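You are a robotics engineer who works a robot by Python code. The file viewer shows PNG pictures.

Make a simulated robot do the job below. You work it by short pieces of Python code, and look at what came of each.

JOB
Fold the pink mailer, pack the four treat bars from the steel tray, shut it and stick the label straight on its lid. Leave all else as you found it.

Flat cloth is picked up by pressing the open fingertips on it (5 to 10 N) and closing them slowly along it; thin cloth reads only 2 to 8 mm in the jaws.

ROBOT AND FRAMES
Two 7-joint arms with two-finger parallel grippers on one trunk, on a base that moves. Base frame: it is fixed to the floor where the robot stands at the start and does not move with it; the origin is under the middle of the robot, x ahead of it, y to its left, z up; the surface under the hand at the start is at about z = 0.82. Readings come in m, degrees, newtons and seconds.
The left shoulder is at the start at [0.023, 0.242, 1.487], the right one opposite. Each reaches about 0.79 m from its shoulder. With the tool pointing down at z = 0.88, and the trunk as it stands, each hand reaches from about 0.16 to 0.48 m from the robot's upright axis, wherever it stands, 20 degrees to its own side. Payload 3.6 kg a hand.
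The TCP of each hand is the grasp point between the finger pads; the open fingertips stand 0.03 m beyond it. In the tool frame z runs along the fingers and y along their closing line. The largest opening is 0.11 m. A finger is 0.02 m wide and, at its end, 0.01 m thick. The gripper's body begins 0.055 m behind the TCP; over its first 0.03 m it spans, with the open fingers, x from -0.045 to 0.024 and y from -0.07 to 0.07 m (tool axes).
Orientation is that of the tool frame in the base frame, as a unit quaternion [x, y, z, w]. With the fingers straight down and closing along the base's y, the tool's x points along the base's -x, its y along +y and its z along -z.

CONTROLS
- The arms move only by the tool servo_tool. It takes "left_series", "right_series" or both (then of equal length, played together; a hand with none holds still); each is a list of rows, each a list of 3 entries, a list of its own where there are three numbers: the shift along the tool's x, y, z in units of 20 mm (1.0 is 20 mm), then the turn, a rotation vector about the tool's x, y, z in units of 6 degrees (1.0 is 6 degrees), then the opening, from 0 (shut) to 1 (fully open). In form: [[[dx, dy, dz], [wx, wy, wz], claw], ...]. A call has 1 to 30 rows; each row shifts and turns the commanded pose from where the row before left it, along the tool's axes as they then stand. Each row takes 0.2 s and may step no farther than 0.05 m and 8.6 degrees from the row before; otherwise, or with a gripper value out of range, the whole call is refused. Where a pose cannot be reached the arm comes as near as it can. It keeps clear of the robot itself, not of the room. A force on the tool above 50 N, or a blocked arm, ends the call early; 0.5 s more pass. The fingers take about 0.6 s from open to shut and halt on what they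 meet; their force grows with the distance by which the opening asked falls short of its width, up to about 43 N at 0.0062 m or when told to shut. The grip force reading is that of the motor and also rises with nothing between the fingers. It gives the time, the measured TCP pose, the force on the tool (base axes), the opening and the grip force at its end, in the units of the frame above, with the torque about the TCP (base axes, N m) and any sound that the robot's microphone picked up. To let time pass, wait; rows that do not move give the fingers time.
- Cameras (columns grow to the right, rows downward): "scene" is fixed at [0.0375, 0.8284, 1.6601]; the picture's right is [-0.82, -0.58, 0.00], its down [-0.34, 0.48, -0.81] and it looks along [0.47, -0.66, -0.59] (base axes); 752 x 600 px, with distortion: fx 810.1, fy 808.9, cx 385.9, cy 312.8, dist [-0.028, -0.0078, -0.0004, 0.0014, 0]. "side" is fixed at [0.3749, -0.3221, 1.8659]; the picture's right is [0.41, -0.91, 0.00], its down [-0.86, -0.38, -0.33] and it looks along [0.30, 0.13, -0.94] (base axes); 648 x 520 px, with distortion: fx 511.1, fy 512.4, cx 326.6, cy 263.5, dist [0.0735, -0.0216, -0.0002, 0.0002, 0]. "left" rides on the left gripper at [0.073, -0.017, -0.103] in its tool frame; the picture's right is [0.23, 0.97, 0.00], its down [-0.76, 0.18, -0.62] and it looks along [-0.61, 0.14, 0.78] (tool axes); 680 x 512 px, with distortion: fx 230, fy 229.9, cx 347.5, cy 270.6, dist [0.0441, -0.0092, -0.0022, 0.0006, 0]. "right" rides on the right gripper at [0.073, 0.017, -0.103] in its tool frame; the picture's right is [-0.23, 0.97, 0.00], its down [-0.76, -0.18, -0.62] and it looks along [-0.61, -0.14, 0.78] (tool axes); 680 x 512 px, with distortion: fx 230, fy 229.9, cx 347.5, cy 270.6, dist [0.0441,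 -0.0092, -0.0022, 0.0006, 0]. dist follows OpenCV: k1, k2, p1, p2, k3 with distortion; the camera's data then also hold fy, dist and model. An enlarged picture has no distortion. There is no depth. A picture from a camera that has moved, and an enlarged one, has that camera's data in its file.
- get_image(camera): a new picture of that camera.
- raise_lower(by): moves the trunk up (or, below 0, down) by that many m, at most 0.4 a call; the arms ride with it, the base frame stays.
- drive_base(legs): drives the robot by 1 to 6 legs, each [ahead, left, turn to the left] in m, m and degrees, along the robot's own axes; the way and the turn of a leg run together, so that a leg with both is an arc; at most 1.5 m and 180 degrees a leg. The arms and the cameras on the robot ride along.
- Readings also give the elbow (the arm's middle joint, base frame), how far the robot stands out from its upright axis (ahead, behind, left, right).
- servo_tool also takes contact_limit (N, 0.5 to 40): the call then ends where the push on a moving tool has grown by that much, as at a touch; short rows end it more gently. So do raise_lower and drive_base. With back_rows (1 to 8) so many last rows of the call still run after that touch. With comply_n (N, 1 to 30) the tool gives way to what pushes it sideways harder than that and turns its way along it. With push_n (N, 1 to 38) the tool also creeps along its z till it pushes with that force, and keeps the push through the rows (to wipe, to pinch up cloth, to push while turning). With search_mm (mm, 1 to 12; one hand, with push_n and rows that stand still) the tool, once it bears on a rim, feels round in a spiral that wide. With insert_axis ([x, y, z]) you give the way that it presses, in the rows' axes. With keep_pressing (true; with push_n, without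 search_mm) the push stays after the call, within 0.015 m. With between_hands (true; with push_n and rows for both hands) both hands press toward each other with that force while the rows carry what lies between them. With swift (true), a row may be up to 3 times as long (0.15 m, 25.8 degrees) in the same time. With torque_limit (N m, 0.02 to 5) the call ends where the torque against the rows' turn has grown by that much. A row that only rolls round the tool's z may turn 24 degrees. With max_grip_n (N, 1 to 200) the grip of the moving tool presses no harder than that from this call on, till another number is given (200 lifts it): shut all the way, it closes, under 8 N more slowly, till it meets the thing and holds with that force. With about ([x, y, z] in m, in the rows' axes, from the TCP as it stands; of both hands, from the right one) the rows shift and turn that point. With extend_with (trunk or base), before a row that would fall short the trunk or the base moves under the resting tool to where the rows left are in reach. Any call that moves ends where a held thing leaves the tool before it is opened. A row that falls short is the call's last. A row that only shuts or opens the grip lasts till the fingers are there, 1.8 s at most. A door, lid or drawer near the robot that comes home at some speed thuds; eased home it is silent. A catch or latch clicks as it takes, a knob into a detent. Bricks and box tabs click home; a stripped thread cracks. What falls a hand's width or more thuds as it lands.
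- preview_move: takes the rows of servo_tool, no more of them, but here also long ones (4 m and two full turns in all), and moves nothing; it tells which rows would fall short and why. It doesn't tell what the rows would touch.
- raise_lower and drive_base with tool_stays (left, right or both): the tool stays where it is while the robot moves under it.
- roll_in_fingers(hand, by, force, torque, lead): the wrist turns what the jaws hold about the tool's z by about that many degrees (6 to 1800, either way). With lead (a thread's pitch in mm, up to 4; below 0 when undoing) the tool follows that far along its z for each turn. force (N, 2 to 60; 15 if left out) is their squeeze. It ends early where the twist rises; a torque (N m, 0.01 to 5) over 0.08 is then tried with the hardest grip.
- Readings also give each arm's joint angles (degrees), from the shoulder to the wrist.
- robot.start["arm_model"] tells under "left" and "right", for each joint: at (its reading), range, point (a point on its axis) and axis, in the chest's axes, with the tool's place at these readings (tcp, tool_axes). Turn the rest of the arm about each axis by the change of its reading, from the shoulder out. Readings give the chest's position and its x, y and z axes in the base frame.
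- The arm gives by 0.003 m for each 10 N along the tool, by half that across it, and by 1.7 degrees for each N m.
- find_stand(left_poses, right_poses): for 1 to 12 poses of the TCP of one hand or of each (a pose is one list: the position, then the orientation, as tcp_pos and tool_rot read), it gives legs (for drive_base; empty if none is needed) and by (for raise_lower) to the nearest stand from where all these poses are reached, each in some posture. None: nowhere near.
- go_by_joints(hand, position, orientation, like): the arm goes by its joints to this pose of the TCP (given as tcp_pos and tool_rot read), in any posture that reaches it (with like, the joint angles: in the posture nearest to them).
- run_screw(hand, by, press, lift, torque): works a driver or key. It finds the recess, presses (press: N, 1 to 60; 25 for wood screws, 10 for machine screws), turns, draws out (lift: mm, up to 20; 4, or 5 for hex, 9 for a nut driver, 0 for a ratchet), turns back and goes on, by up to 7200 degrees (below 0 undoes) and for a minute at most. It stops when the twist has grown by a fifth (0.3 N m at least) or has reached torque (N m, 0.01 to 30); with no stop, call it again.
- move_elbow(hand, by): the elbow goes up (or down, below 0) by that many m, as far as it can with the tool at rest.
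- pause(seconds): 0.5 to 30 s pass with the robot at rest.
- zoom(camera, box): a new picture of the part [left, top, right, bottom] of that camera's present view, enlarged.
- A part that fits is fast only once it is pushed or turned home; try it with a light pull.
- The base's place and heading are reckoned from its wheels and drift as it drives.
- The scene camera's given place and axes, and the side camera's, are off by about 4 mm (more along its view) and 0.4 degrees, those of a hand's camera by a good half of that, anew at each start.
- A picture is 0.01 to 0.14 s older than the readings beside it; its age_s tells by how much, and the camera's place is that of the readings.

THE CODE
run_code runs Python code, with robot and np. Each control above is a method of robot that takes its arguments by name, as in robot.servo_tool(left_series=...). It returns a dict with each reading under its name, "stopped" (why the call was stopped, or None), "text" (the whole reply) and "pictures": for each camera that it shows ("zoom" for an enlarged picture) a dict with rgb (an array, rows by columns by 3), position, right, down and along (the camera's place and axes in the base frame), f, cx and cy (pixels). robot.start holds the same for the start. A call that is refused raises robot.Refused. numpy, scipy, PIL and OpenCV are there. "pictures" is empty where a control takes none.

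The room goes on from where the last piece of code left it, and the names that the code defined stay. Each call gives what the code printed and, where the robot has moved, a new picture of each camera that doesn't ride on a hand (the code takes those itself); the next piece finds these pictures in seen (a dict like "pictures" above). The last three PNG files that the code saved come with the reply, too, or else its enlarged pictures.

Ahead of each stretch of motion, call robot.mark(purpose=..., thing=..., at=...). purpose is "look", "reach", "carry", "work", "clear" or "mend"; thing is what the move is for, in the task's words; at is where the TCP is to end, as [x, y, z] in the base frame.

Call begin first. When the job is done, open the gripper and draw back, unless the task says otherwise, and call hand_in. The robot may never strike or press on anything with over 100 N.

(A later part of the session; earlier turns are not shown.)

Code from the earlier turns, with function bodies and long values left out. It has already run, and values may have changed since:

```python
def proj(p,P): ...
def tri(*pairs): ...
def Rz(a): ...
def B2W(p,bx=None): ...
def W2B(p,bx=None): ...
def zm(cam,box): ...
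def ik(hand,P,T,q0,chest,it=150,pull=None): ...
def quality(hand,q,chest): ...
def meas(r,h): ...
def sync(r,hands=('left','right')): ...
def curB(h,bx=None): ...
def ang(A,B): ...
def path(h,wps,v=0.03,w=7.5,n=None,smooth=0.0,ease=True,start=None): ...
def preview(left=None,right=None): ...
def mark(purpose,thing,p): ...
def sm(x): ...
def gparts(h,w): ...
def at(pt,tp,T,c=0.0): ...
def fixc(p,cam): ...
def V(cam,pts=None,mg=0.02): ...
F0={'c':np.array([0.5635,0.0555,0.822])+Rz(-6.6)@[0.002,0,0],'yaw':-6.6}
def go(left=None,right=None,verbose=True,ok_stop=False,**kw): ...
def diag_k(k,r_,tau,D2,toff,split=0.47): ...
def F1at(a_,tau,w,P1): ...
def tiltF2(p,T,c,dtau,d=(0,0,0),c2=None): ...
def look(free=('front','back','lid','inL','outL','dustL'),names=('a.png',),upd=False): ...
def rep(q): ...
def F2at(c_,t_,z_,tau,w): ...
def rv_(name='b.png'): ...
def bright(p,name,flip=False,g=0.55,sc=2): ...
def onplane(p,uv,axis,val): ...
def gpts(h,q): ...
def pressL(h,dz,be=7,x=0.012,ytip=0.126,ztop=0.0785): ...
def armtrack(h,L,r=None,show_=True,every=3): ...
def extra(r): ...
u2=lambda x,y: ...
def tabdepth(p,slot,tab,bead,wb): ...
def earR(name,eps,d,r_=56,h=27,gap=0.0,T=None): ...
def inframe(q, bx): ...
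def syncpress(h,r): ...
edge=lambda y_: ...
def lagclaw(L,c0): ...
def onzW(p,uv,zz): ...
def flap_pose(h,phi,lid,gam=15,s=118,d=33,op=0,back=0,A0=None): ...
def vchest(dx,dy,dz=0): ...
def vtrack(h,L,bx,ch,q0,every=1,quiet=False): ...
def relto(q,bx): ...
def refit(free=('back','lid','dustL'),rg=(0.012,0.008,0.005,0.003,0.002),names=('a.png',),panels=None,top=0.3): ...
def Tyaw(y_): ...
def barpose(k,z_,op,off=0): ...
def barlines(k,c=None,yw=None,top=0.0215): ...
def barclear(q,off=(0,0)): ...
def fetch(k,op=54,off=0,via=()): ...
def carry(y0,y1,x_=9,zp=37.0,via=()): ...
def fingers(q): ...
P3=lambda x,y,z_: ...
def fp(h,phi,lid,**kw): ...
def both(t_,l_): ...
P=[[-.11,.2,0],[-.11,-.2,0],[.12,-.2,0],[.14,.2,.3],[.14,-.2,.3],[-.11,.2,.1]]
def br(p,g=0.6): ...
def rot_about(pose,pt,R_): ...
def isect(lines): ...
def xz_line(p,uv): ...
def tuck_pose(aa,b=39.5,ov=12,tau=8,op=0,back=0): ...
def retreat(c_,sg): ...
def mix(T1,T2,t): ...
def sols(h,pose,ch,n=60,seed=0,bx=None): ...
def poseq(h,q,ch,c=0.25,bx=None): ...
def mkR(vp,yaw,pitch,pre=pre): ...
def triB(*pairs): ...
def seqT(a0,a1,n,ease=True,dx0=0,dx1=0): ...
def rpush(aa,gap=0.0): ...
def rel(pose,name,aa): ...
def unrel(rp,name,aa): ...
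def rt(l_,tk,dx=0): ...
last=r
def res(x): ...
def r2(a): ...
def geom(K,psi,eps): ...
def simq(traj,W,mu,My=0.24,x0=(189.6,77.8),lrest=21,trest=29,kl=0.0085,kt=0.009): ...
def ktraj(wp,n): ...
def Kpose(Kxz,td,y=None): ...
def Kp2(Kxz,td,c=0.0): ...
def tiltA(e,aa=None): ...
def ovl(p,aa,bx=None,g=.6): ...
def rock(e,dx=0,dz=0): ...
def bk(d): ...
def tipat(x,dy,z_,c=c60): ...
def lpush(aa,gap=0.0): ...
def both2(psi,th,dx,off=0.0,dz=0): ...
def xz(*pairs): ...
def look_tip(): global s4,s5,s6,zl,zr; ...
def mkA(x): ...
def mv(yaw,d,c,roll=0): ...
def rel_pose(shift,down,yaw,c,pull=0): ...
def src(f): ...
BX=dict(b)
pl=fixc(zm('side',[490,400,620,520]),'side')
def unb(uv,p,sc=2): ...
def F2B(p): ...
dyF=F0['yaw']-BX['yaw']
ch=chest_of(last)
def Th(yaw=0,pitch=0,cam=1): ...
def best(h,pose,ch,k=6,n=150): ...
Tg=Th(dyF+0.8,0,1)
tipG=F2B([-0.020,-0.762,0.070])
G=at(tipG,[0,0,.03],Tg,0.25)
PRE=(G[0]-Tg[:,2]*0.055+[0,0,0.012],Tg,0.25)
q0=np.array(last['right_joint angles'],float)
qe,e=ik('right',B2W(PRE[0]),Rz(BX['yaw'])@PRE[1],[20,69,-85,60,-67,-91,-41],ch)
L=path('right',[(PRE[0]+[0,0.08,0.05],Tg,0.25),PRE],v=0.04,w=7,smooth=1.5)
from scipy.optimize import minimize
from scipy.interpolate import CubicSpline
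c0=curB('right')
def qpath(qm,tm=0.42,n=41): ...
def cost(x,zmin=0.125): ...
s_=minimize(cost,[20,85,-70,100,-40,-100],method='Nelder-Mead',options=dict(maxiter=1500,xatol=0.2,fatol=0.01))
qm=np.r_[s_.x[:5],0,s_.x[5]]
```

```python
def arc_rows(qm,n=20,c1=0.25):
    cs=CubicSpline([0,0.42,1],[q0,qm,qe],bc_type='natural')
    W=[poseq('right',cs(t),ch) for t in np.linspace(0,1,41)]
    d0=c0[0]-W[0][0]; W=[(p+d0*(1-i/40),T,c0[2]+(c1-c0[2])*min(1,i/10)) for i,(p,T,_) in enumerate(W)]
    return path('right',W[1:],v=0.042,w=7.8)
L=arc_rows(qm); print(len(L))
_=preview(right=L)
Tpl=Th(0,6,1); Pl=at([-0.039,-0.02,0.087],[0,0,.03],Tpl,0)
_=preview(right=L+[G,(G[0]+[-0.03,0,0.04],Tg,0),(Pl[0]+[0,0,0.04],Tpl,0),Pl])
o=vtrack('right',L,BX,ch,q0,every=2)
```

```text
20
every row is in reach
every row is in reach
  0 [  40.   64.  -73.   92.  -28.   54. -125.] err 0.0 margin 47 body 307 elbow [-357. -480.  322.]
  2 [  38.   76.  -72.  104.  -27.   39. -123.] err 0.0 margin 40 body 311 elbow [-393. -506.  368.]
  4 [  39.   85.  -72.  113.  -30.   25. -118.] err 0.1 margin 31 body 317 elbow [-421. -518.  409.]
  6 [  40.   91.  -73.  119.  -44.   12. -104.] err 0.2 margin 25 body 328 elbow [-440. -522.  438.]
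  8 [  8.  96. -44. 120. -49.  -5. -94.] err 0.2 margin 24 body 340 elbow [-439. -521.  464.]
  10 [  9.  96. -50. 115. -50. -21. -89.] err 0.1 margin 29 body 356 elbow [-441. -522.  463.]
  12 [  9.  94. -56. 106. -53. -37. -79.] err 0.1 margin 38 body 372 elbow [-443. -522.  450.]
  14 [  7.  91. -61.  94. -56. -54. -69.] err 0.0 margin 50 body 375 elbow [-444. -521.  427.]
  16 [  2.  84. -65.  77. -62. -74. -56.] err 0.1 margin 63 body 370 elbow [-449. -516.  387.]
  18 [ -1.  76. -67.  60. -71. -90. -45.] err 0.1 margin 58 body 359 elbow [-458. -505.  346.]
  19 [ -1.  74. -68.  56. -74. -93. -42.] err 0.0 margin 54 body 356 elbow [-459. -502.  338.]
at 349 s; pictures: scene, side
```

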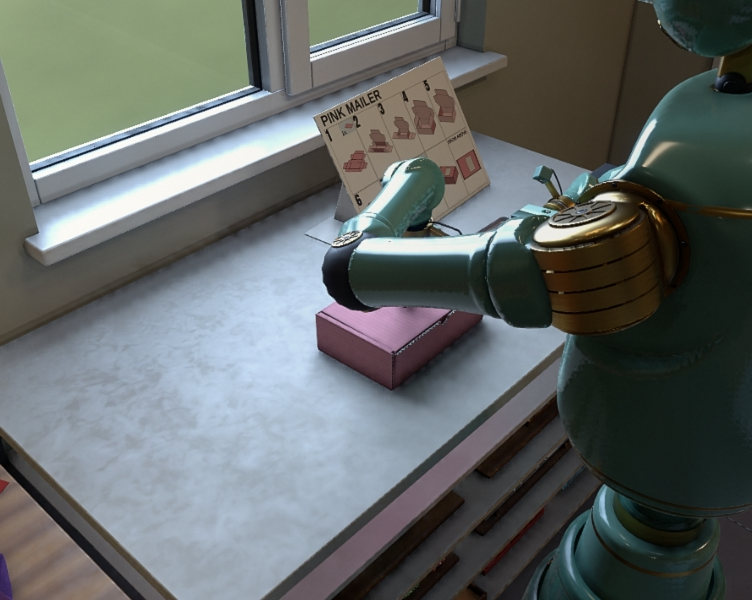

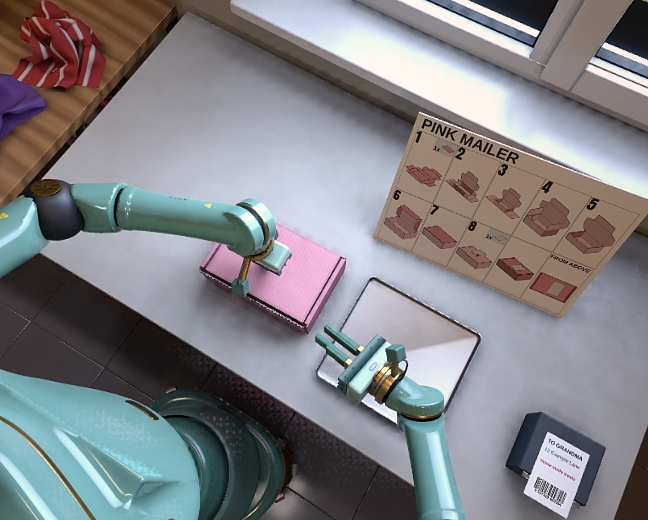

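```python
def boxd(W,lo,hi):
    return np.linalg.norm(np.maximum(np.maximum(np.array(lo)-W,W-np.array(hi)),0),axis=1).min()
def envclear(h,pose):
    W=W2B(B2W(gpts(h,pose)),F0)
    return {k:round(boxd(W,*v)*1000) for k,v in dict(table=([-.121,-.903,-.05],[.6,.6,-.0017]),tray=([-.045,-.564,0],[.192,-.307,.025]),disp=([-.014,-.823,0],[.104,-.70,.071]),label=([-.039,-.801,.069],[.078,-.722,.072]),box=([.01,-.26,0],[.176,0,.077])).items()}
for i in range(0,len(L),2): print(i,envclear('right',L[i]))
print(envclear('right',L[-1]),envclear('right',G))
ok=min(min(envclear('right',x).values()) for x in L)>=20
if ok:
    mark('reach','label',L[-1][0])
    r=go(right=L)
    pR=V('right'); bright(pR,'r.png',1.0,2)
    pl2=fixc(zm('side',[470,380,640,520]),'side'); bright(pl2,'l.png',1.0,1)
```

```text
0 {'table': 87, 'tray': 61, 'disp': 146, 'label': 165, 'box': 54}
2 {'table': 114, 'tray': 87, 'disp': 163, 'label': 170, 'box': 98}
4 {'table': 124, 'tray': 98, 'disp': 201, 'label': 208, 'box': 134}
6 {'table': 133, 'tray': 107, 'disp': 203, 'label': 218, 'box': 167}
8 {'table': 135, 'tray': 109, 'disp': 183, 'label': 199, 'box': 212}
10 {'table': 128, 'tray': 101, 'disp': 138, 'label': 151, 'box': 277}
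12 {'table': 112, 'tray': 104, 'disp': 80, 'label': 87, 'box': 325}
14 {'table': 82, 'tray': 115, 'disp': 28, 'label': 28, 'box': 364}
16 {'table': 49, 'tray': 155, 'disp': 17, 'label': 8, 'box': 412}
18 {'table': 41, 'tray': 182, 'disp': 53, 'label': 28, 'box': 448}
{'table': 44, 'tray': 191, 'disp': 61, 'label': 36, 'box': 455} {'table': 10, 'tray': 146, 'disp': 6, 'label': 12, 'box': 432}
at 349 s; pictures: none, as the robot has not moved
```

```python
def arc_rows(qm,c1=0.25):
    cs=CubicSpline([0,0.42,1],[q0,qm,qe],bc_type='natural'); ts=np.linspace(0,1,41)
    W=[poseq('right',cs(t),ch) for t in ts]
    d0=c0[0]-W[0][0]
    bump=np.interp(ts,[0,0.45,0.6,0.78,0.9,1],[0,0,0.5,1,0.75,0]); bump=np.convolve(np.r_[[0]*2,bump,-bump[-2],-bump[-3]],np.ones(5)/5,'valid')
    W=[(p+d0*(1-i/40)+bump[i]*np.array([-0.045,0.008,0.006]),T,c0[2]+(c1-c0[2])*min(1,i/10)) for i,(p,T,_) in enumerate(W)]
    return path('right',W[1:],v=0.042,w=7.8)
L=arc_rows(qm); print(len(L))
for i in range(10,len(L)): print(i,(L[i][0]*1000).round(0),envclear('right',L[i]))
pv=preview(right=L+[G,(G[0]+[-0.03,0,0.04],Tg,0),(Pl[0]+[0,0,0.04],Tpl,0),Pl])
ok=min(min(envclear('right',x).values()) for x in L)>=25 and 'every row' in pv['text']
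if ok:
    mark('reach','label',L[-1][0])
    r=go(right=L)
    pR=V('right'); bright(pR,'r.png',1.0,2)
    pl2=fixc(zm('side',[470,380,640,520]),'side'); bright(pl2,'l.png',1.0,1)
```

```text
20
10 [-101. -424.  165.] {'table': 130, 'tray': 103, 'disp': 144, 'label': 155, 'box': 277}
11 [-108. -461.  160.] {'table': 125, 'tray': 101, 'disp': 122, 'label': 127, 'box': 306}
12 [-119. -498.  153.] {'table': 116, 'tray': 112, 'disp': 84, 'label': 102, 'box': 330}
13 [-135. -534.  146.] {'table': 102, 'tray': 114, 'disp': 51, 'label': 66, 'box': 349}
14 [-156. -567.  137.] {'table': 88, 'tray': 127, 'disp': 36, 'label': 36, 'box': 371}
15 [-179. -598.  126.] {'table': 73, 'tray': 150, 'disp': 40, 'label': 25, 'box': 395}
16 [-200. -622.  113.] {'table': 62, 'tray': 176, 'disp': 49, 'label': 27, 'box': 420}
17 [-212. -632.  100.] {'table': 54, 'tray': 182, 'disp': 57, 'label': 32, 'box': 439}
18 [-215. -631.   88.] {'table': 47, 'tray': 188, 'disp': 60, 'label': 35, 'box': 450}
19 [-215. -628.   82.] {'table': 44, 'tray': 191, 'disp': 61, 'label': 36, 'box': 455}
every row is in reach
t 353.8 stopped: None
  left B [-10.3  10.1 101.4] F [-0.16  1.79  5.  ] M [ 0.049  0.125 -0.03 ] w 0.0002 ff 33.2 q [70.4, 5.8, -84.5, 73.7, 94.3, -101.9, 101.3]
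  right B [-215.8 -625.3   77. ] F [-1.07 -0.4  -0.7 ] M [-0.008 -0.021  0.01 ] w 0.027 ff 0.0 q [2.5, 73.2, -73.7, 54.5, -70.8, -95.4, -40.8]
  >> right joints allow a turn about the tool's z of: [210.0, -130.0]
  >> stops so far: 1, the hardest at 76 N
at 354 s; pictures: scene, side, r.png, l.png
```

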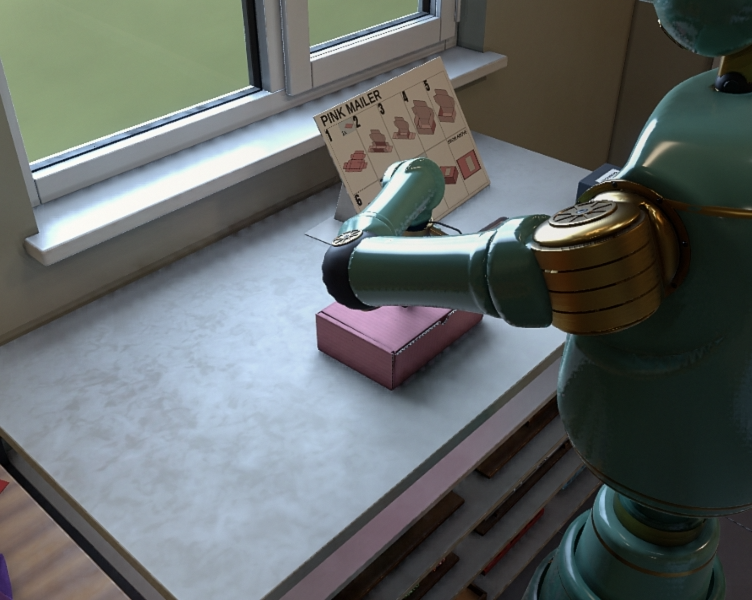

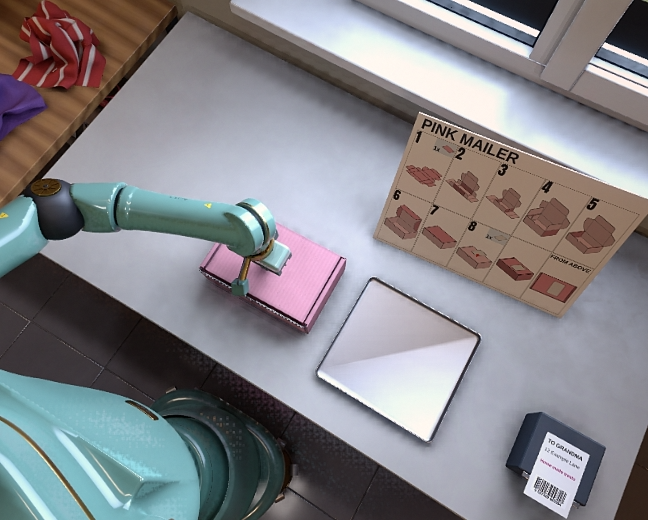

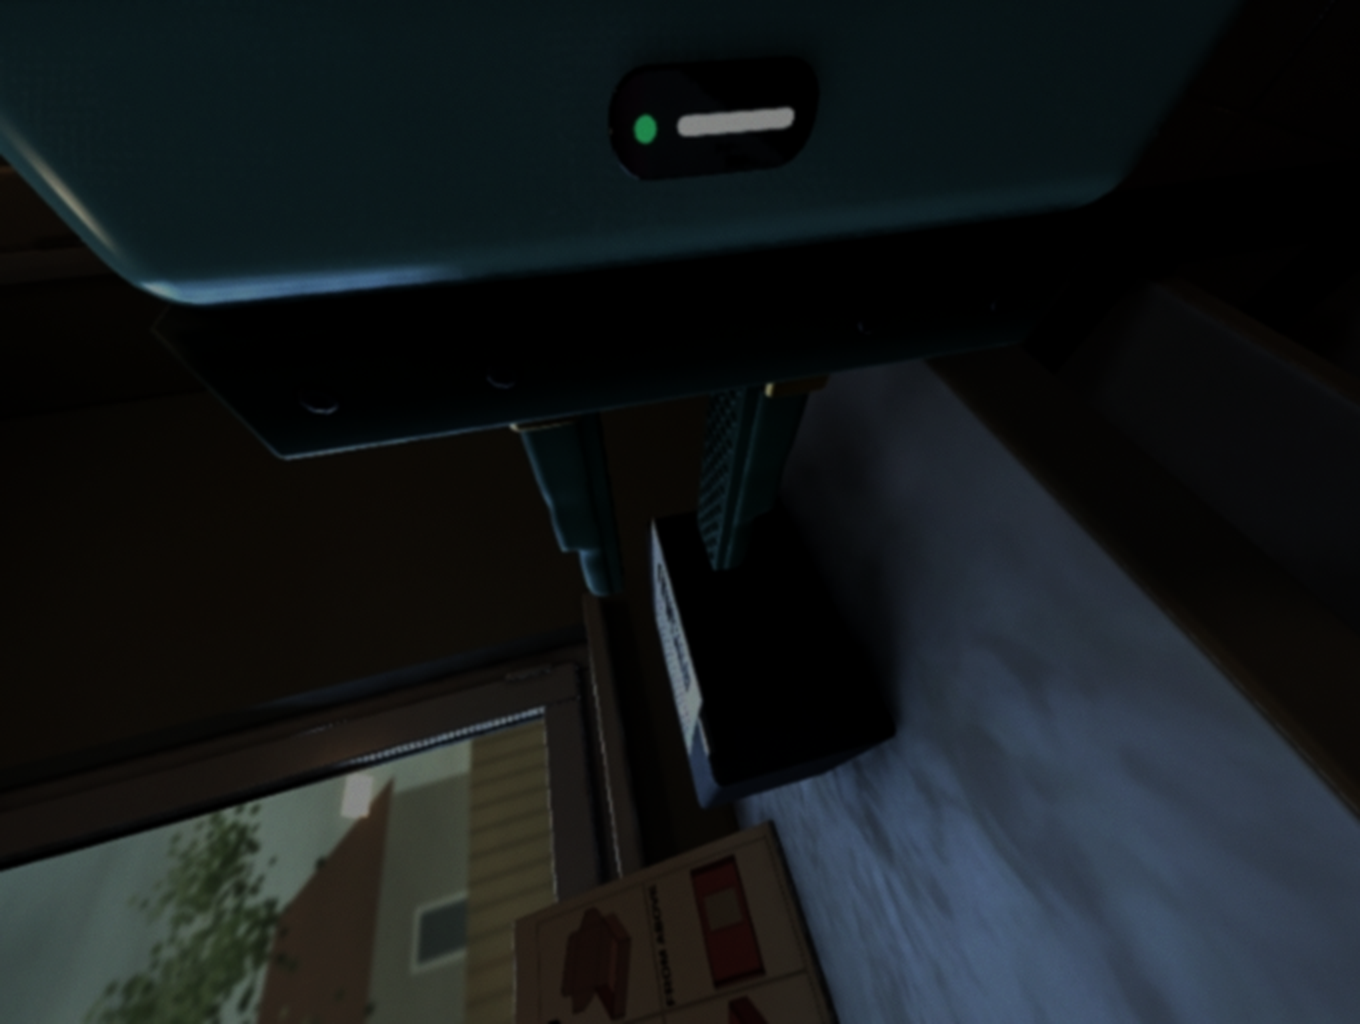

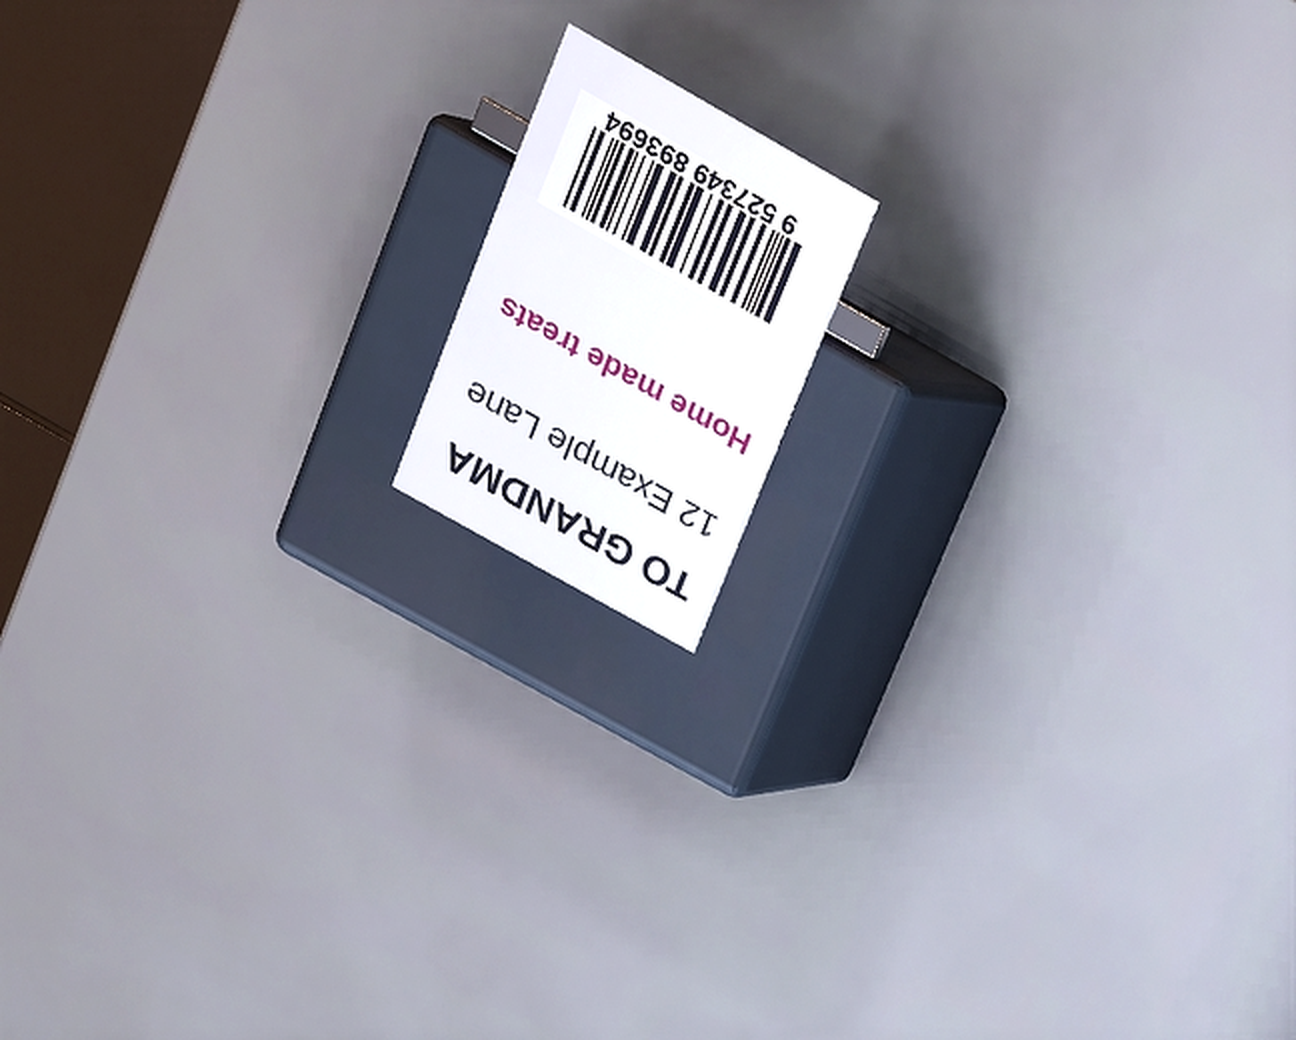

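```python
Pm,Tm=meas(last,'right'); print((Rz(BX['yaw']).T@Tm).round(3), ang(Rz(BX['yaw']).T@Tm,Tg))
pz=fixc(zm('right',[270,100,410,270]),'right'); bright(pz,'r.png',0.5,2); print(pz['rgb'].shape,pz['f'])
```

```text
[[ 0.012 -0.009  1.   ]
 [ 1.    -0.011 -0.012]
 [ 0.011  1.     0.008]] 0.8145484376881448
(513, 680, 3) 711.6
at 354 s; pictures: r.png
```

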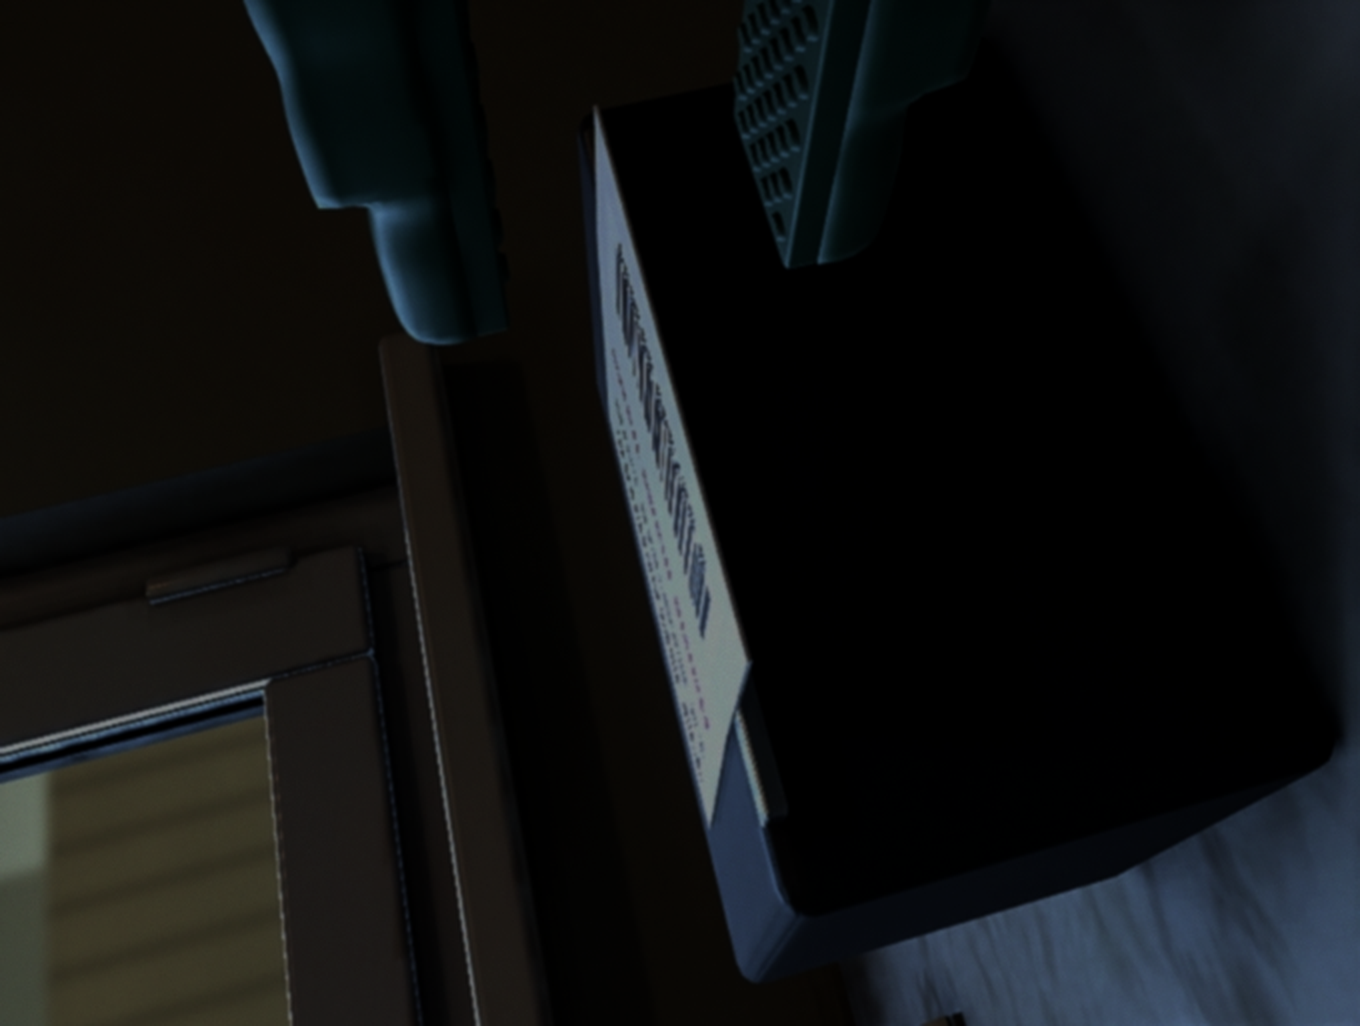

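```python
def triF(*pairs):
    X,e=tri(*pairs); return (W2B(X,F0)*1000).round(1),(np.array(e)*1000).round(1)
for nm,us,ur in (('nearR',(557,24),(596,106)),('nearL',(920,234),(751,661)),('farL',(705,760),(707,829)),('barL',(931,381),(768,824)),('botFL',(1067,462),(1338,748))):
    X,e=tri((pl,unb(us,pl)),(pz,unb(ur,pz))); print(nm,(W2B(X,F0)*1000).round(1),(np.array(e)*1000).round(1),'tool',((X-Pm)@Tm*1000).round(1))
def rb(p,X,sc=2):
    uv=proj(p,X); h_,w_=p['rgb'].shape[:2]; return ((np.array([w_-1,h_-1])-uv+0.5)*sc-0.5).round(0)
w2=last['right_gripper_width']/2
for s in (1,-1): print('tip',s,rb(pz,Pm+Tm@np.array([0.01,s*w2,0.03])))
print('TCP F0',W2B(Pm,F0)*1000)
```

```text
nearR [ -37.2 -800.7   71.6] [0.5 0.5] tool [-40.9  -5.5  68.2]
nearL [ -38.2 -724.5   71.6] [0.3 0.3] tool [35.2 -6.3 68.3]
farL [  75.4 -722.6   72.4] [0.4 0.4] tool [ 35.6  -6.5 181.9]
barL [ -14.5 -711.6   71.9] [0.1 0.1] tool [47.9 -6.4 92.2]
botFL [  -4.5 -703.5   -2.9] [0.3 0.3] tool [ 54.9 -81.4 101.7]
tip 1 [515. 347.]
tip -1 [777. 291.]
TCP F0 [-106.045 -760.801   77.   ]
at 354 s; pictures: none, as the robot has not moved
```

```python
sync(last,('right',))
Tg=Th(dyF+0.85,0,1); tipG=F2B([-0.0205,-0.7624,0.0712])
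G=at(tipG,[0,0,.03],Tg,0.14)
Rr_=path('right',[(G[0]-Tg[:,2]*0.03,Tg,0.18),G],n=8,smooth=0.3)
pl_,Tl_,_=curB('left')
Ll=[(pl_+[0,0,dz/1000],Tl_,0.0) for dz in (2,5,9,14,20,27,33,36)]
for x in Rr_: print((W2B(B2W(x[0]),F0)*1000).round(1),round(x[2]*110,1),envclear('right',x))
mark('reach','label',G[0])
r=go(left=Ll,right=Rr_)
pS=V('scene',P); pD=V('side',P); pz=fixc(zm('right',[250,100,430,290]),'right')
bright(pS,'s.png',1.0,1); bright(pD,'d.png',1.0,1); bright(pz,'r.png',0.5,2)
```

```text
[-102.1 -761.2   76.1] 26.3 {'table': 38, 'tray': 186, 'disp': 58, 'label': 33, 'box': 452}
[ -94.3 -761.9   74.3] 24.0 {'table': 31, 'tray': 180, 'disp': 50, 'label': 26, 'box': 449}
[ -86.5 -762.7   72.6] 21.6 {'table': 23, 'tray': 174, 'disp': 42, 'label': 19, 'box': 446}
[ -78.6 -763.1   71.6] 19.5 {'table': 17, 'tray': 168, 'disp': 34, 'label': 12, 'box': 444}
[ -70.6 -763.1   71.2] 18.4 {'table': 12, 'tray': 162, 'disp': 26, 'label': 7, 'box': 440}
[ -62.6 -763.    71.2] 17.2 {'table': 11, 'tray': 156, 'disp': 18, 'label': 6, 'box': 437}
[ -54.5 -762.9   71.2] 16.0 {'table': 11, 'tray': 150, 'disp': 10, 'label': 6, 'box': 434}
[ -50.5 -762.8   71.2] 15.4 {'table': 11, 'tray': 147, 'disp': 6, 'label': 5, 'box': 433}
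t 356.0 stopped: None
  left B [-10.3   9.7 134.9] F [ 0.08 -0.9  -0.5 ] M [-0.038 -0.023 -0.02 ] w 0.0002 ff 32.7 q [73.9, 6.9, -83.9, 77.4, 99.2, -105.9, 105.0]
  right B [-160.5 -629.5   70.7] F [ 0.85  0.58 -0.2 ] M [-0.031  0.007  0.01 ] w 0.0159 ff 0.0 q [12.4, 69.5, -74.8, 48.6, -79.5, -84.7, -42.9]
  >> left joints allow a turn about the tool's z of: [270.0, -70.0]
  >> right joints allow a turn about the tool's z of: [210.0, -130.0]
  >> stops so far: 1, the hardest at 76 N
at 356 s; pictures: scene, side, s.png, d.png, r.png
```

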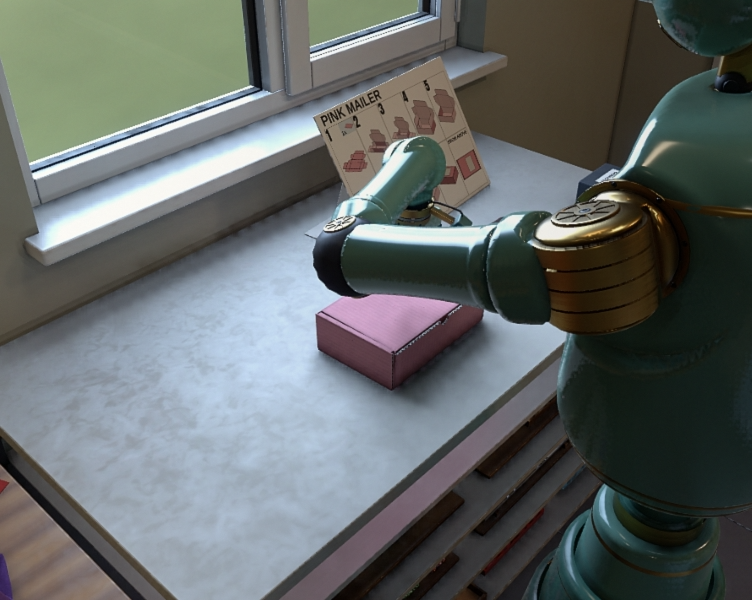

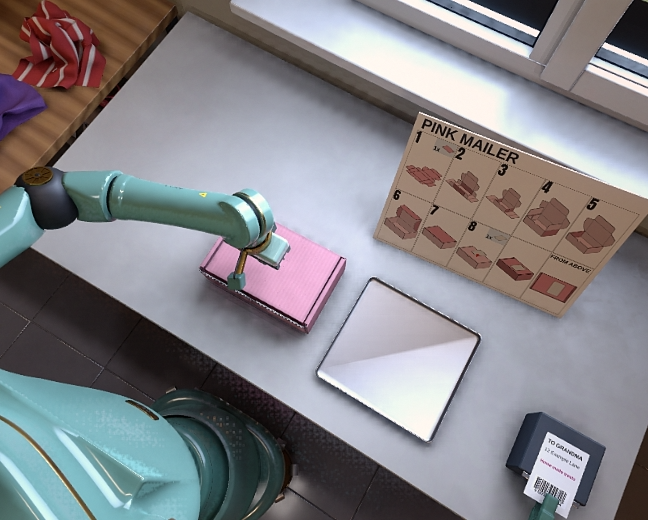

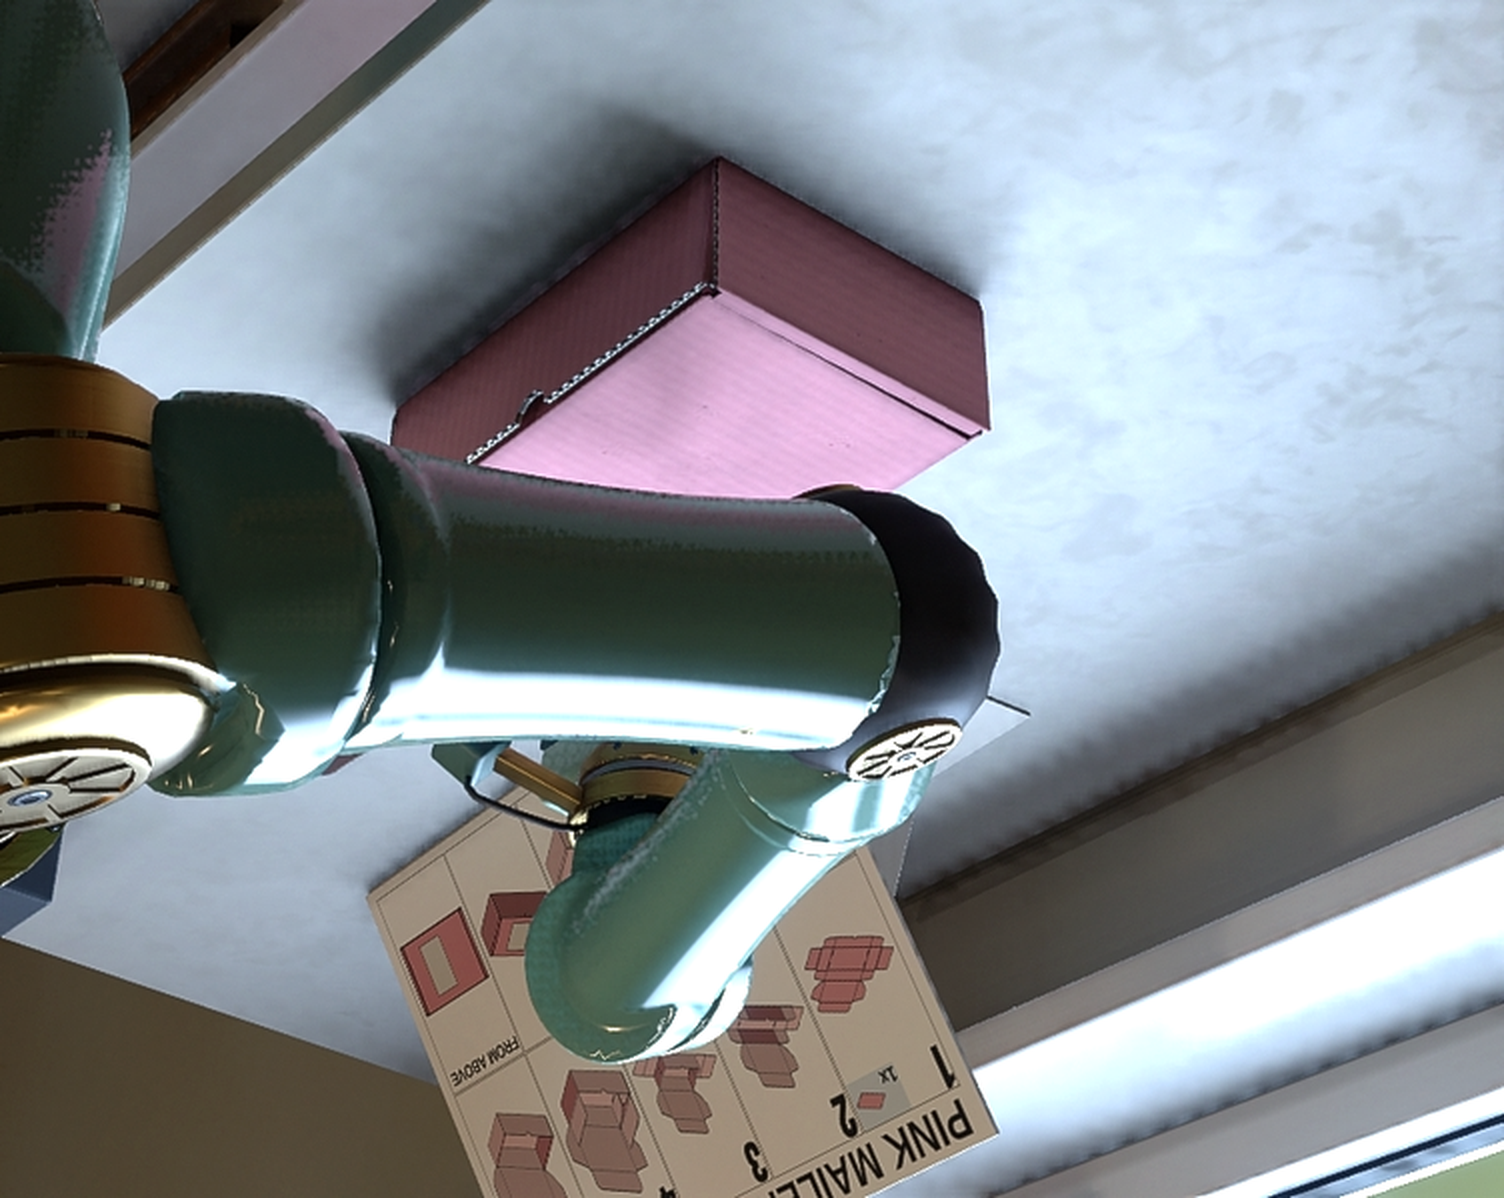

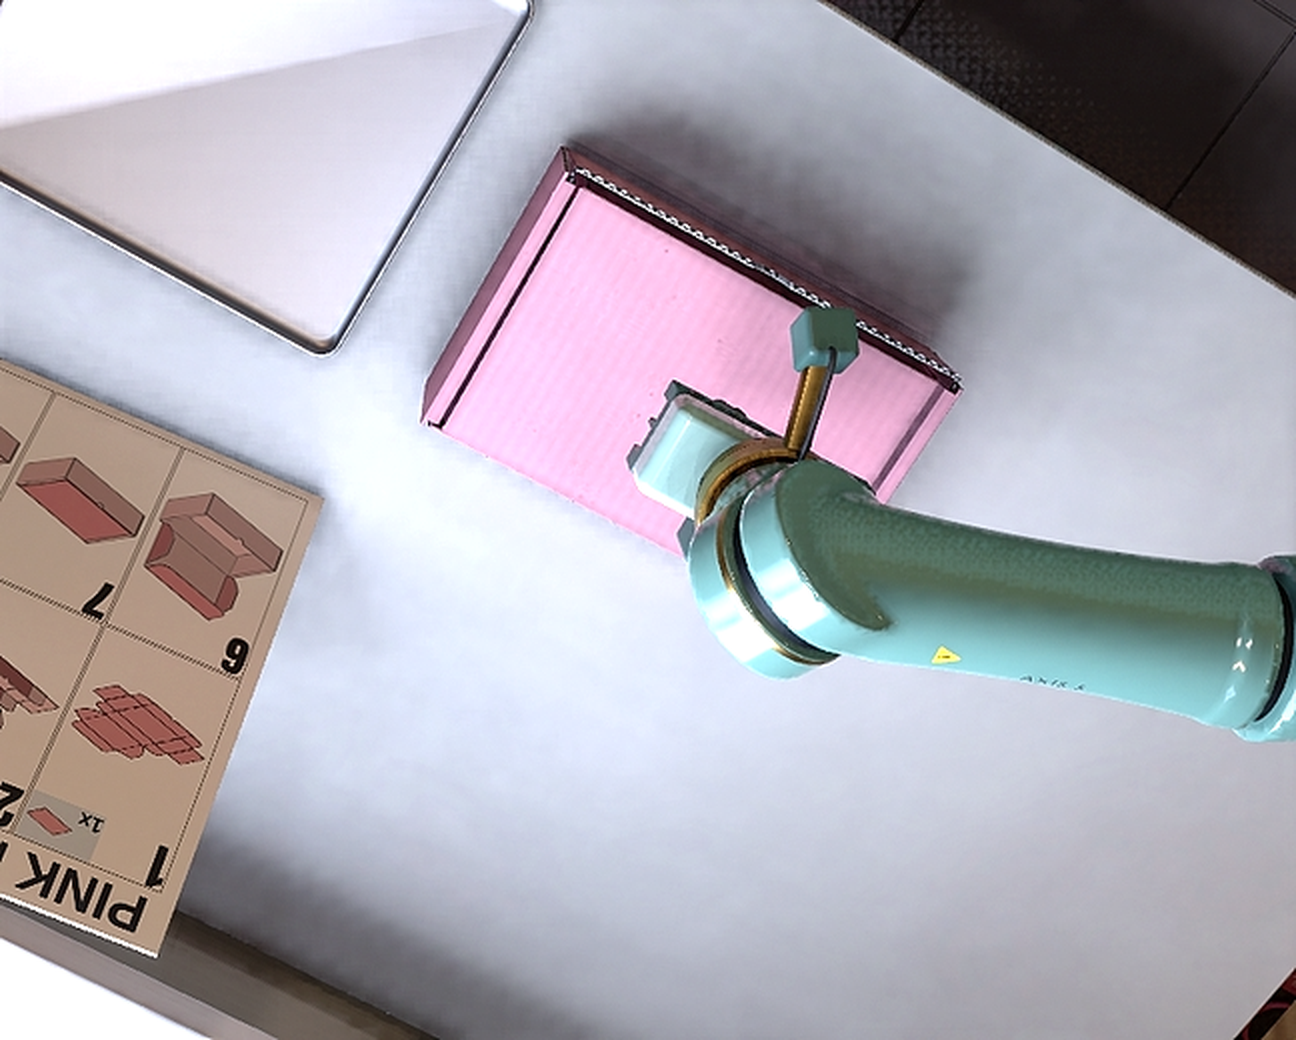

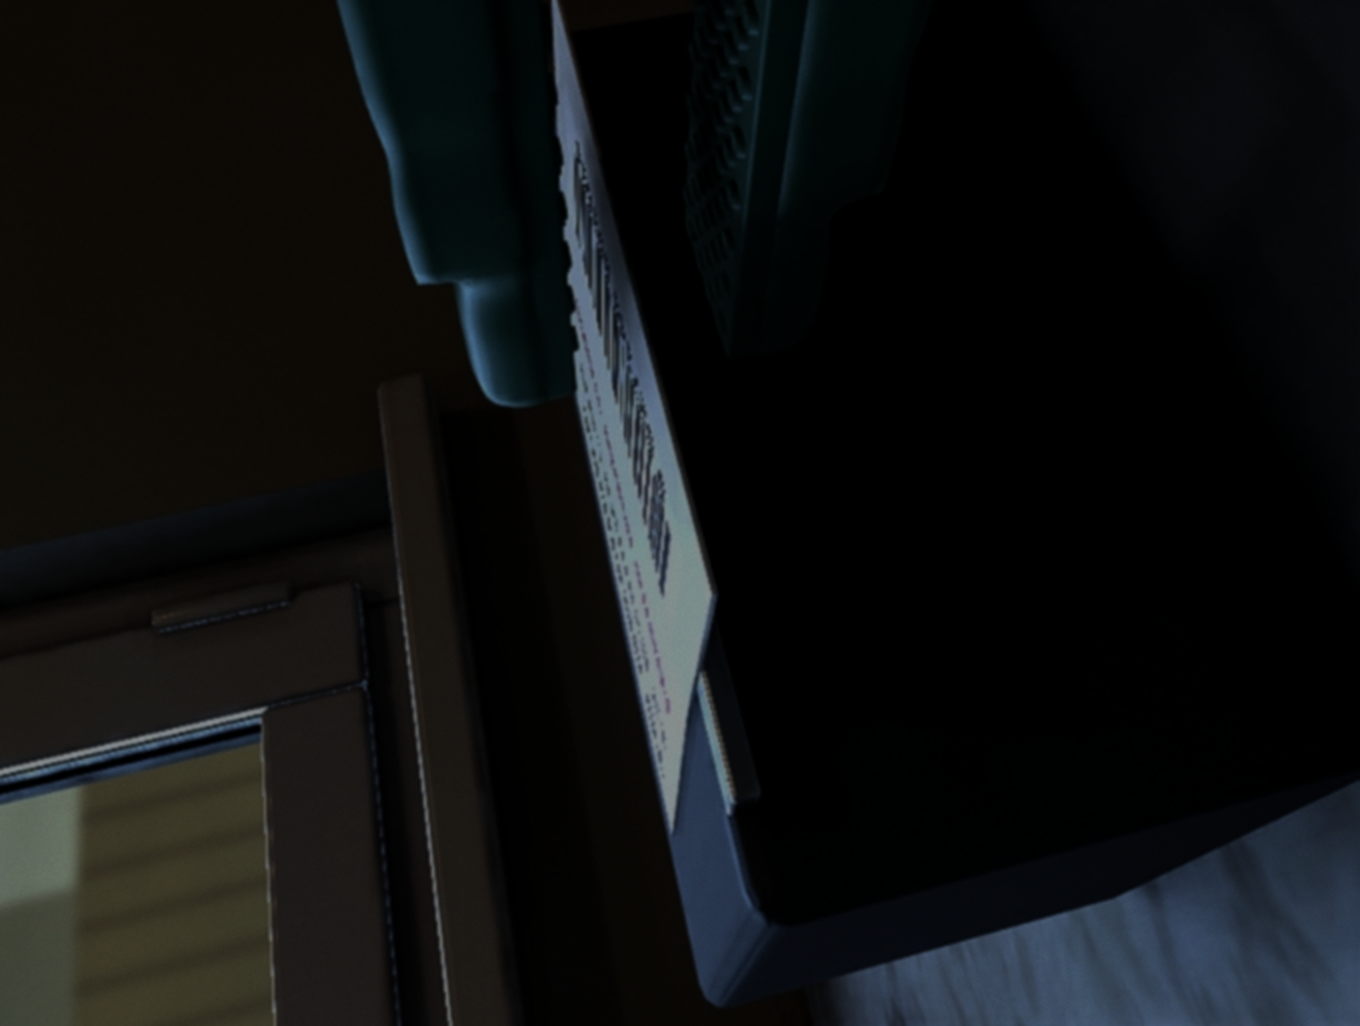

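```python
Gc=(G[0],G[1],0.0)
r=go(right=[Gc]*3,max_grip_n=20)
mark('carry','label (peel it off the dispenser)',G[0]+[-0.008,0,0.022])
Lp=[(G[0]+Tg[:,2]*(-dx/1000)+[0,0,dz/1000],Tg,0.0) for dx,dz in ((0.3,2),(1,5),(2.5,9),(4.5,13.5),(6.5,18),(8,22))]
r=go(right=Lp,contact_limit=5,ok_stop=True)
pz=fixc(zm('right',[220,70,460,320]),'right'); bright(pz,'r.png',0.5,2)
pl2=fixc(zm('side',[470,380,640,520]),'side'); bright(pl2,'l.png',1.0,1)
```

```text
t 357.6 stopped: None
  left B [-10.9  10.  134.8] F [-0.59 -0.15  0.5 ] M [-0.027 -0.033  0.03 ] w 0.0002 ff 33.5 q [73.9, 6.9, -83.9, 77.4, 99.2, -105.8, 105.0]
  right B [-159.5 -627.4   72.5] F [-1.53  1.37  5.7 ] M [ 0.079 -0.214  0.02 ] w 0.0001 ff 34.6 q [12.3, 69.1, -74.4, 48.1, -79.3, -85.5, -42.3]
  >> right joints allow a turn about the tool's z of: [210.0, -130.0]
  >> stops so far: 1, the hardest at 76 N
t 359.2 stopped: None
  left B [-10.5   9.7 134.8] F [-0.04 -0.71 -0.5 ] M [0.049 0.014 0.02 ] w 0.0002 ff 33.2 q [73.9, 6.9, -83.9, 77.4, 99.2, -105.9, 105.0]
  right B [-167.7 -629.3   93.2] F [ 0.23  0.82 -0.3 ] M [0.009 0.011 0.   ] w 0.0001 ff 34.0 q [10.0, 75.1, -74.0, 56.8, -76.6, -85.3, -45.5]
  >> right joints allow a turn about the tool's z of: [210.0, -120.0]
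  >> stops so far: 1, the hardest at 76 N
at 359 s; pictures: scene, side, r.png, l.png
```

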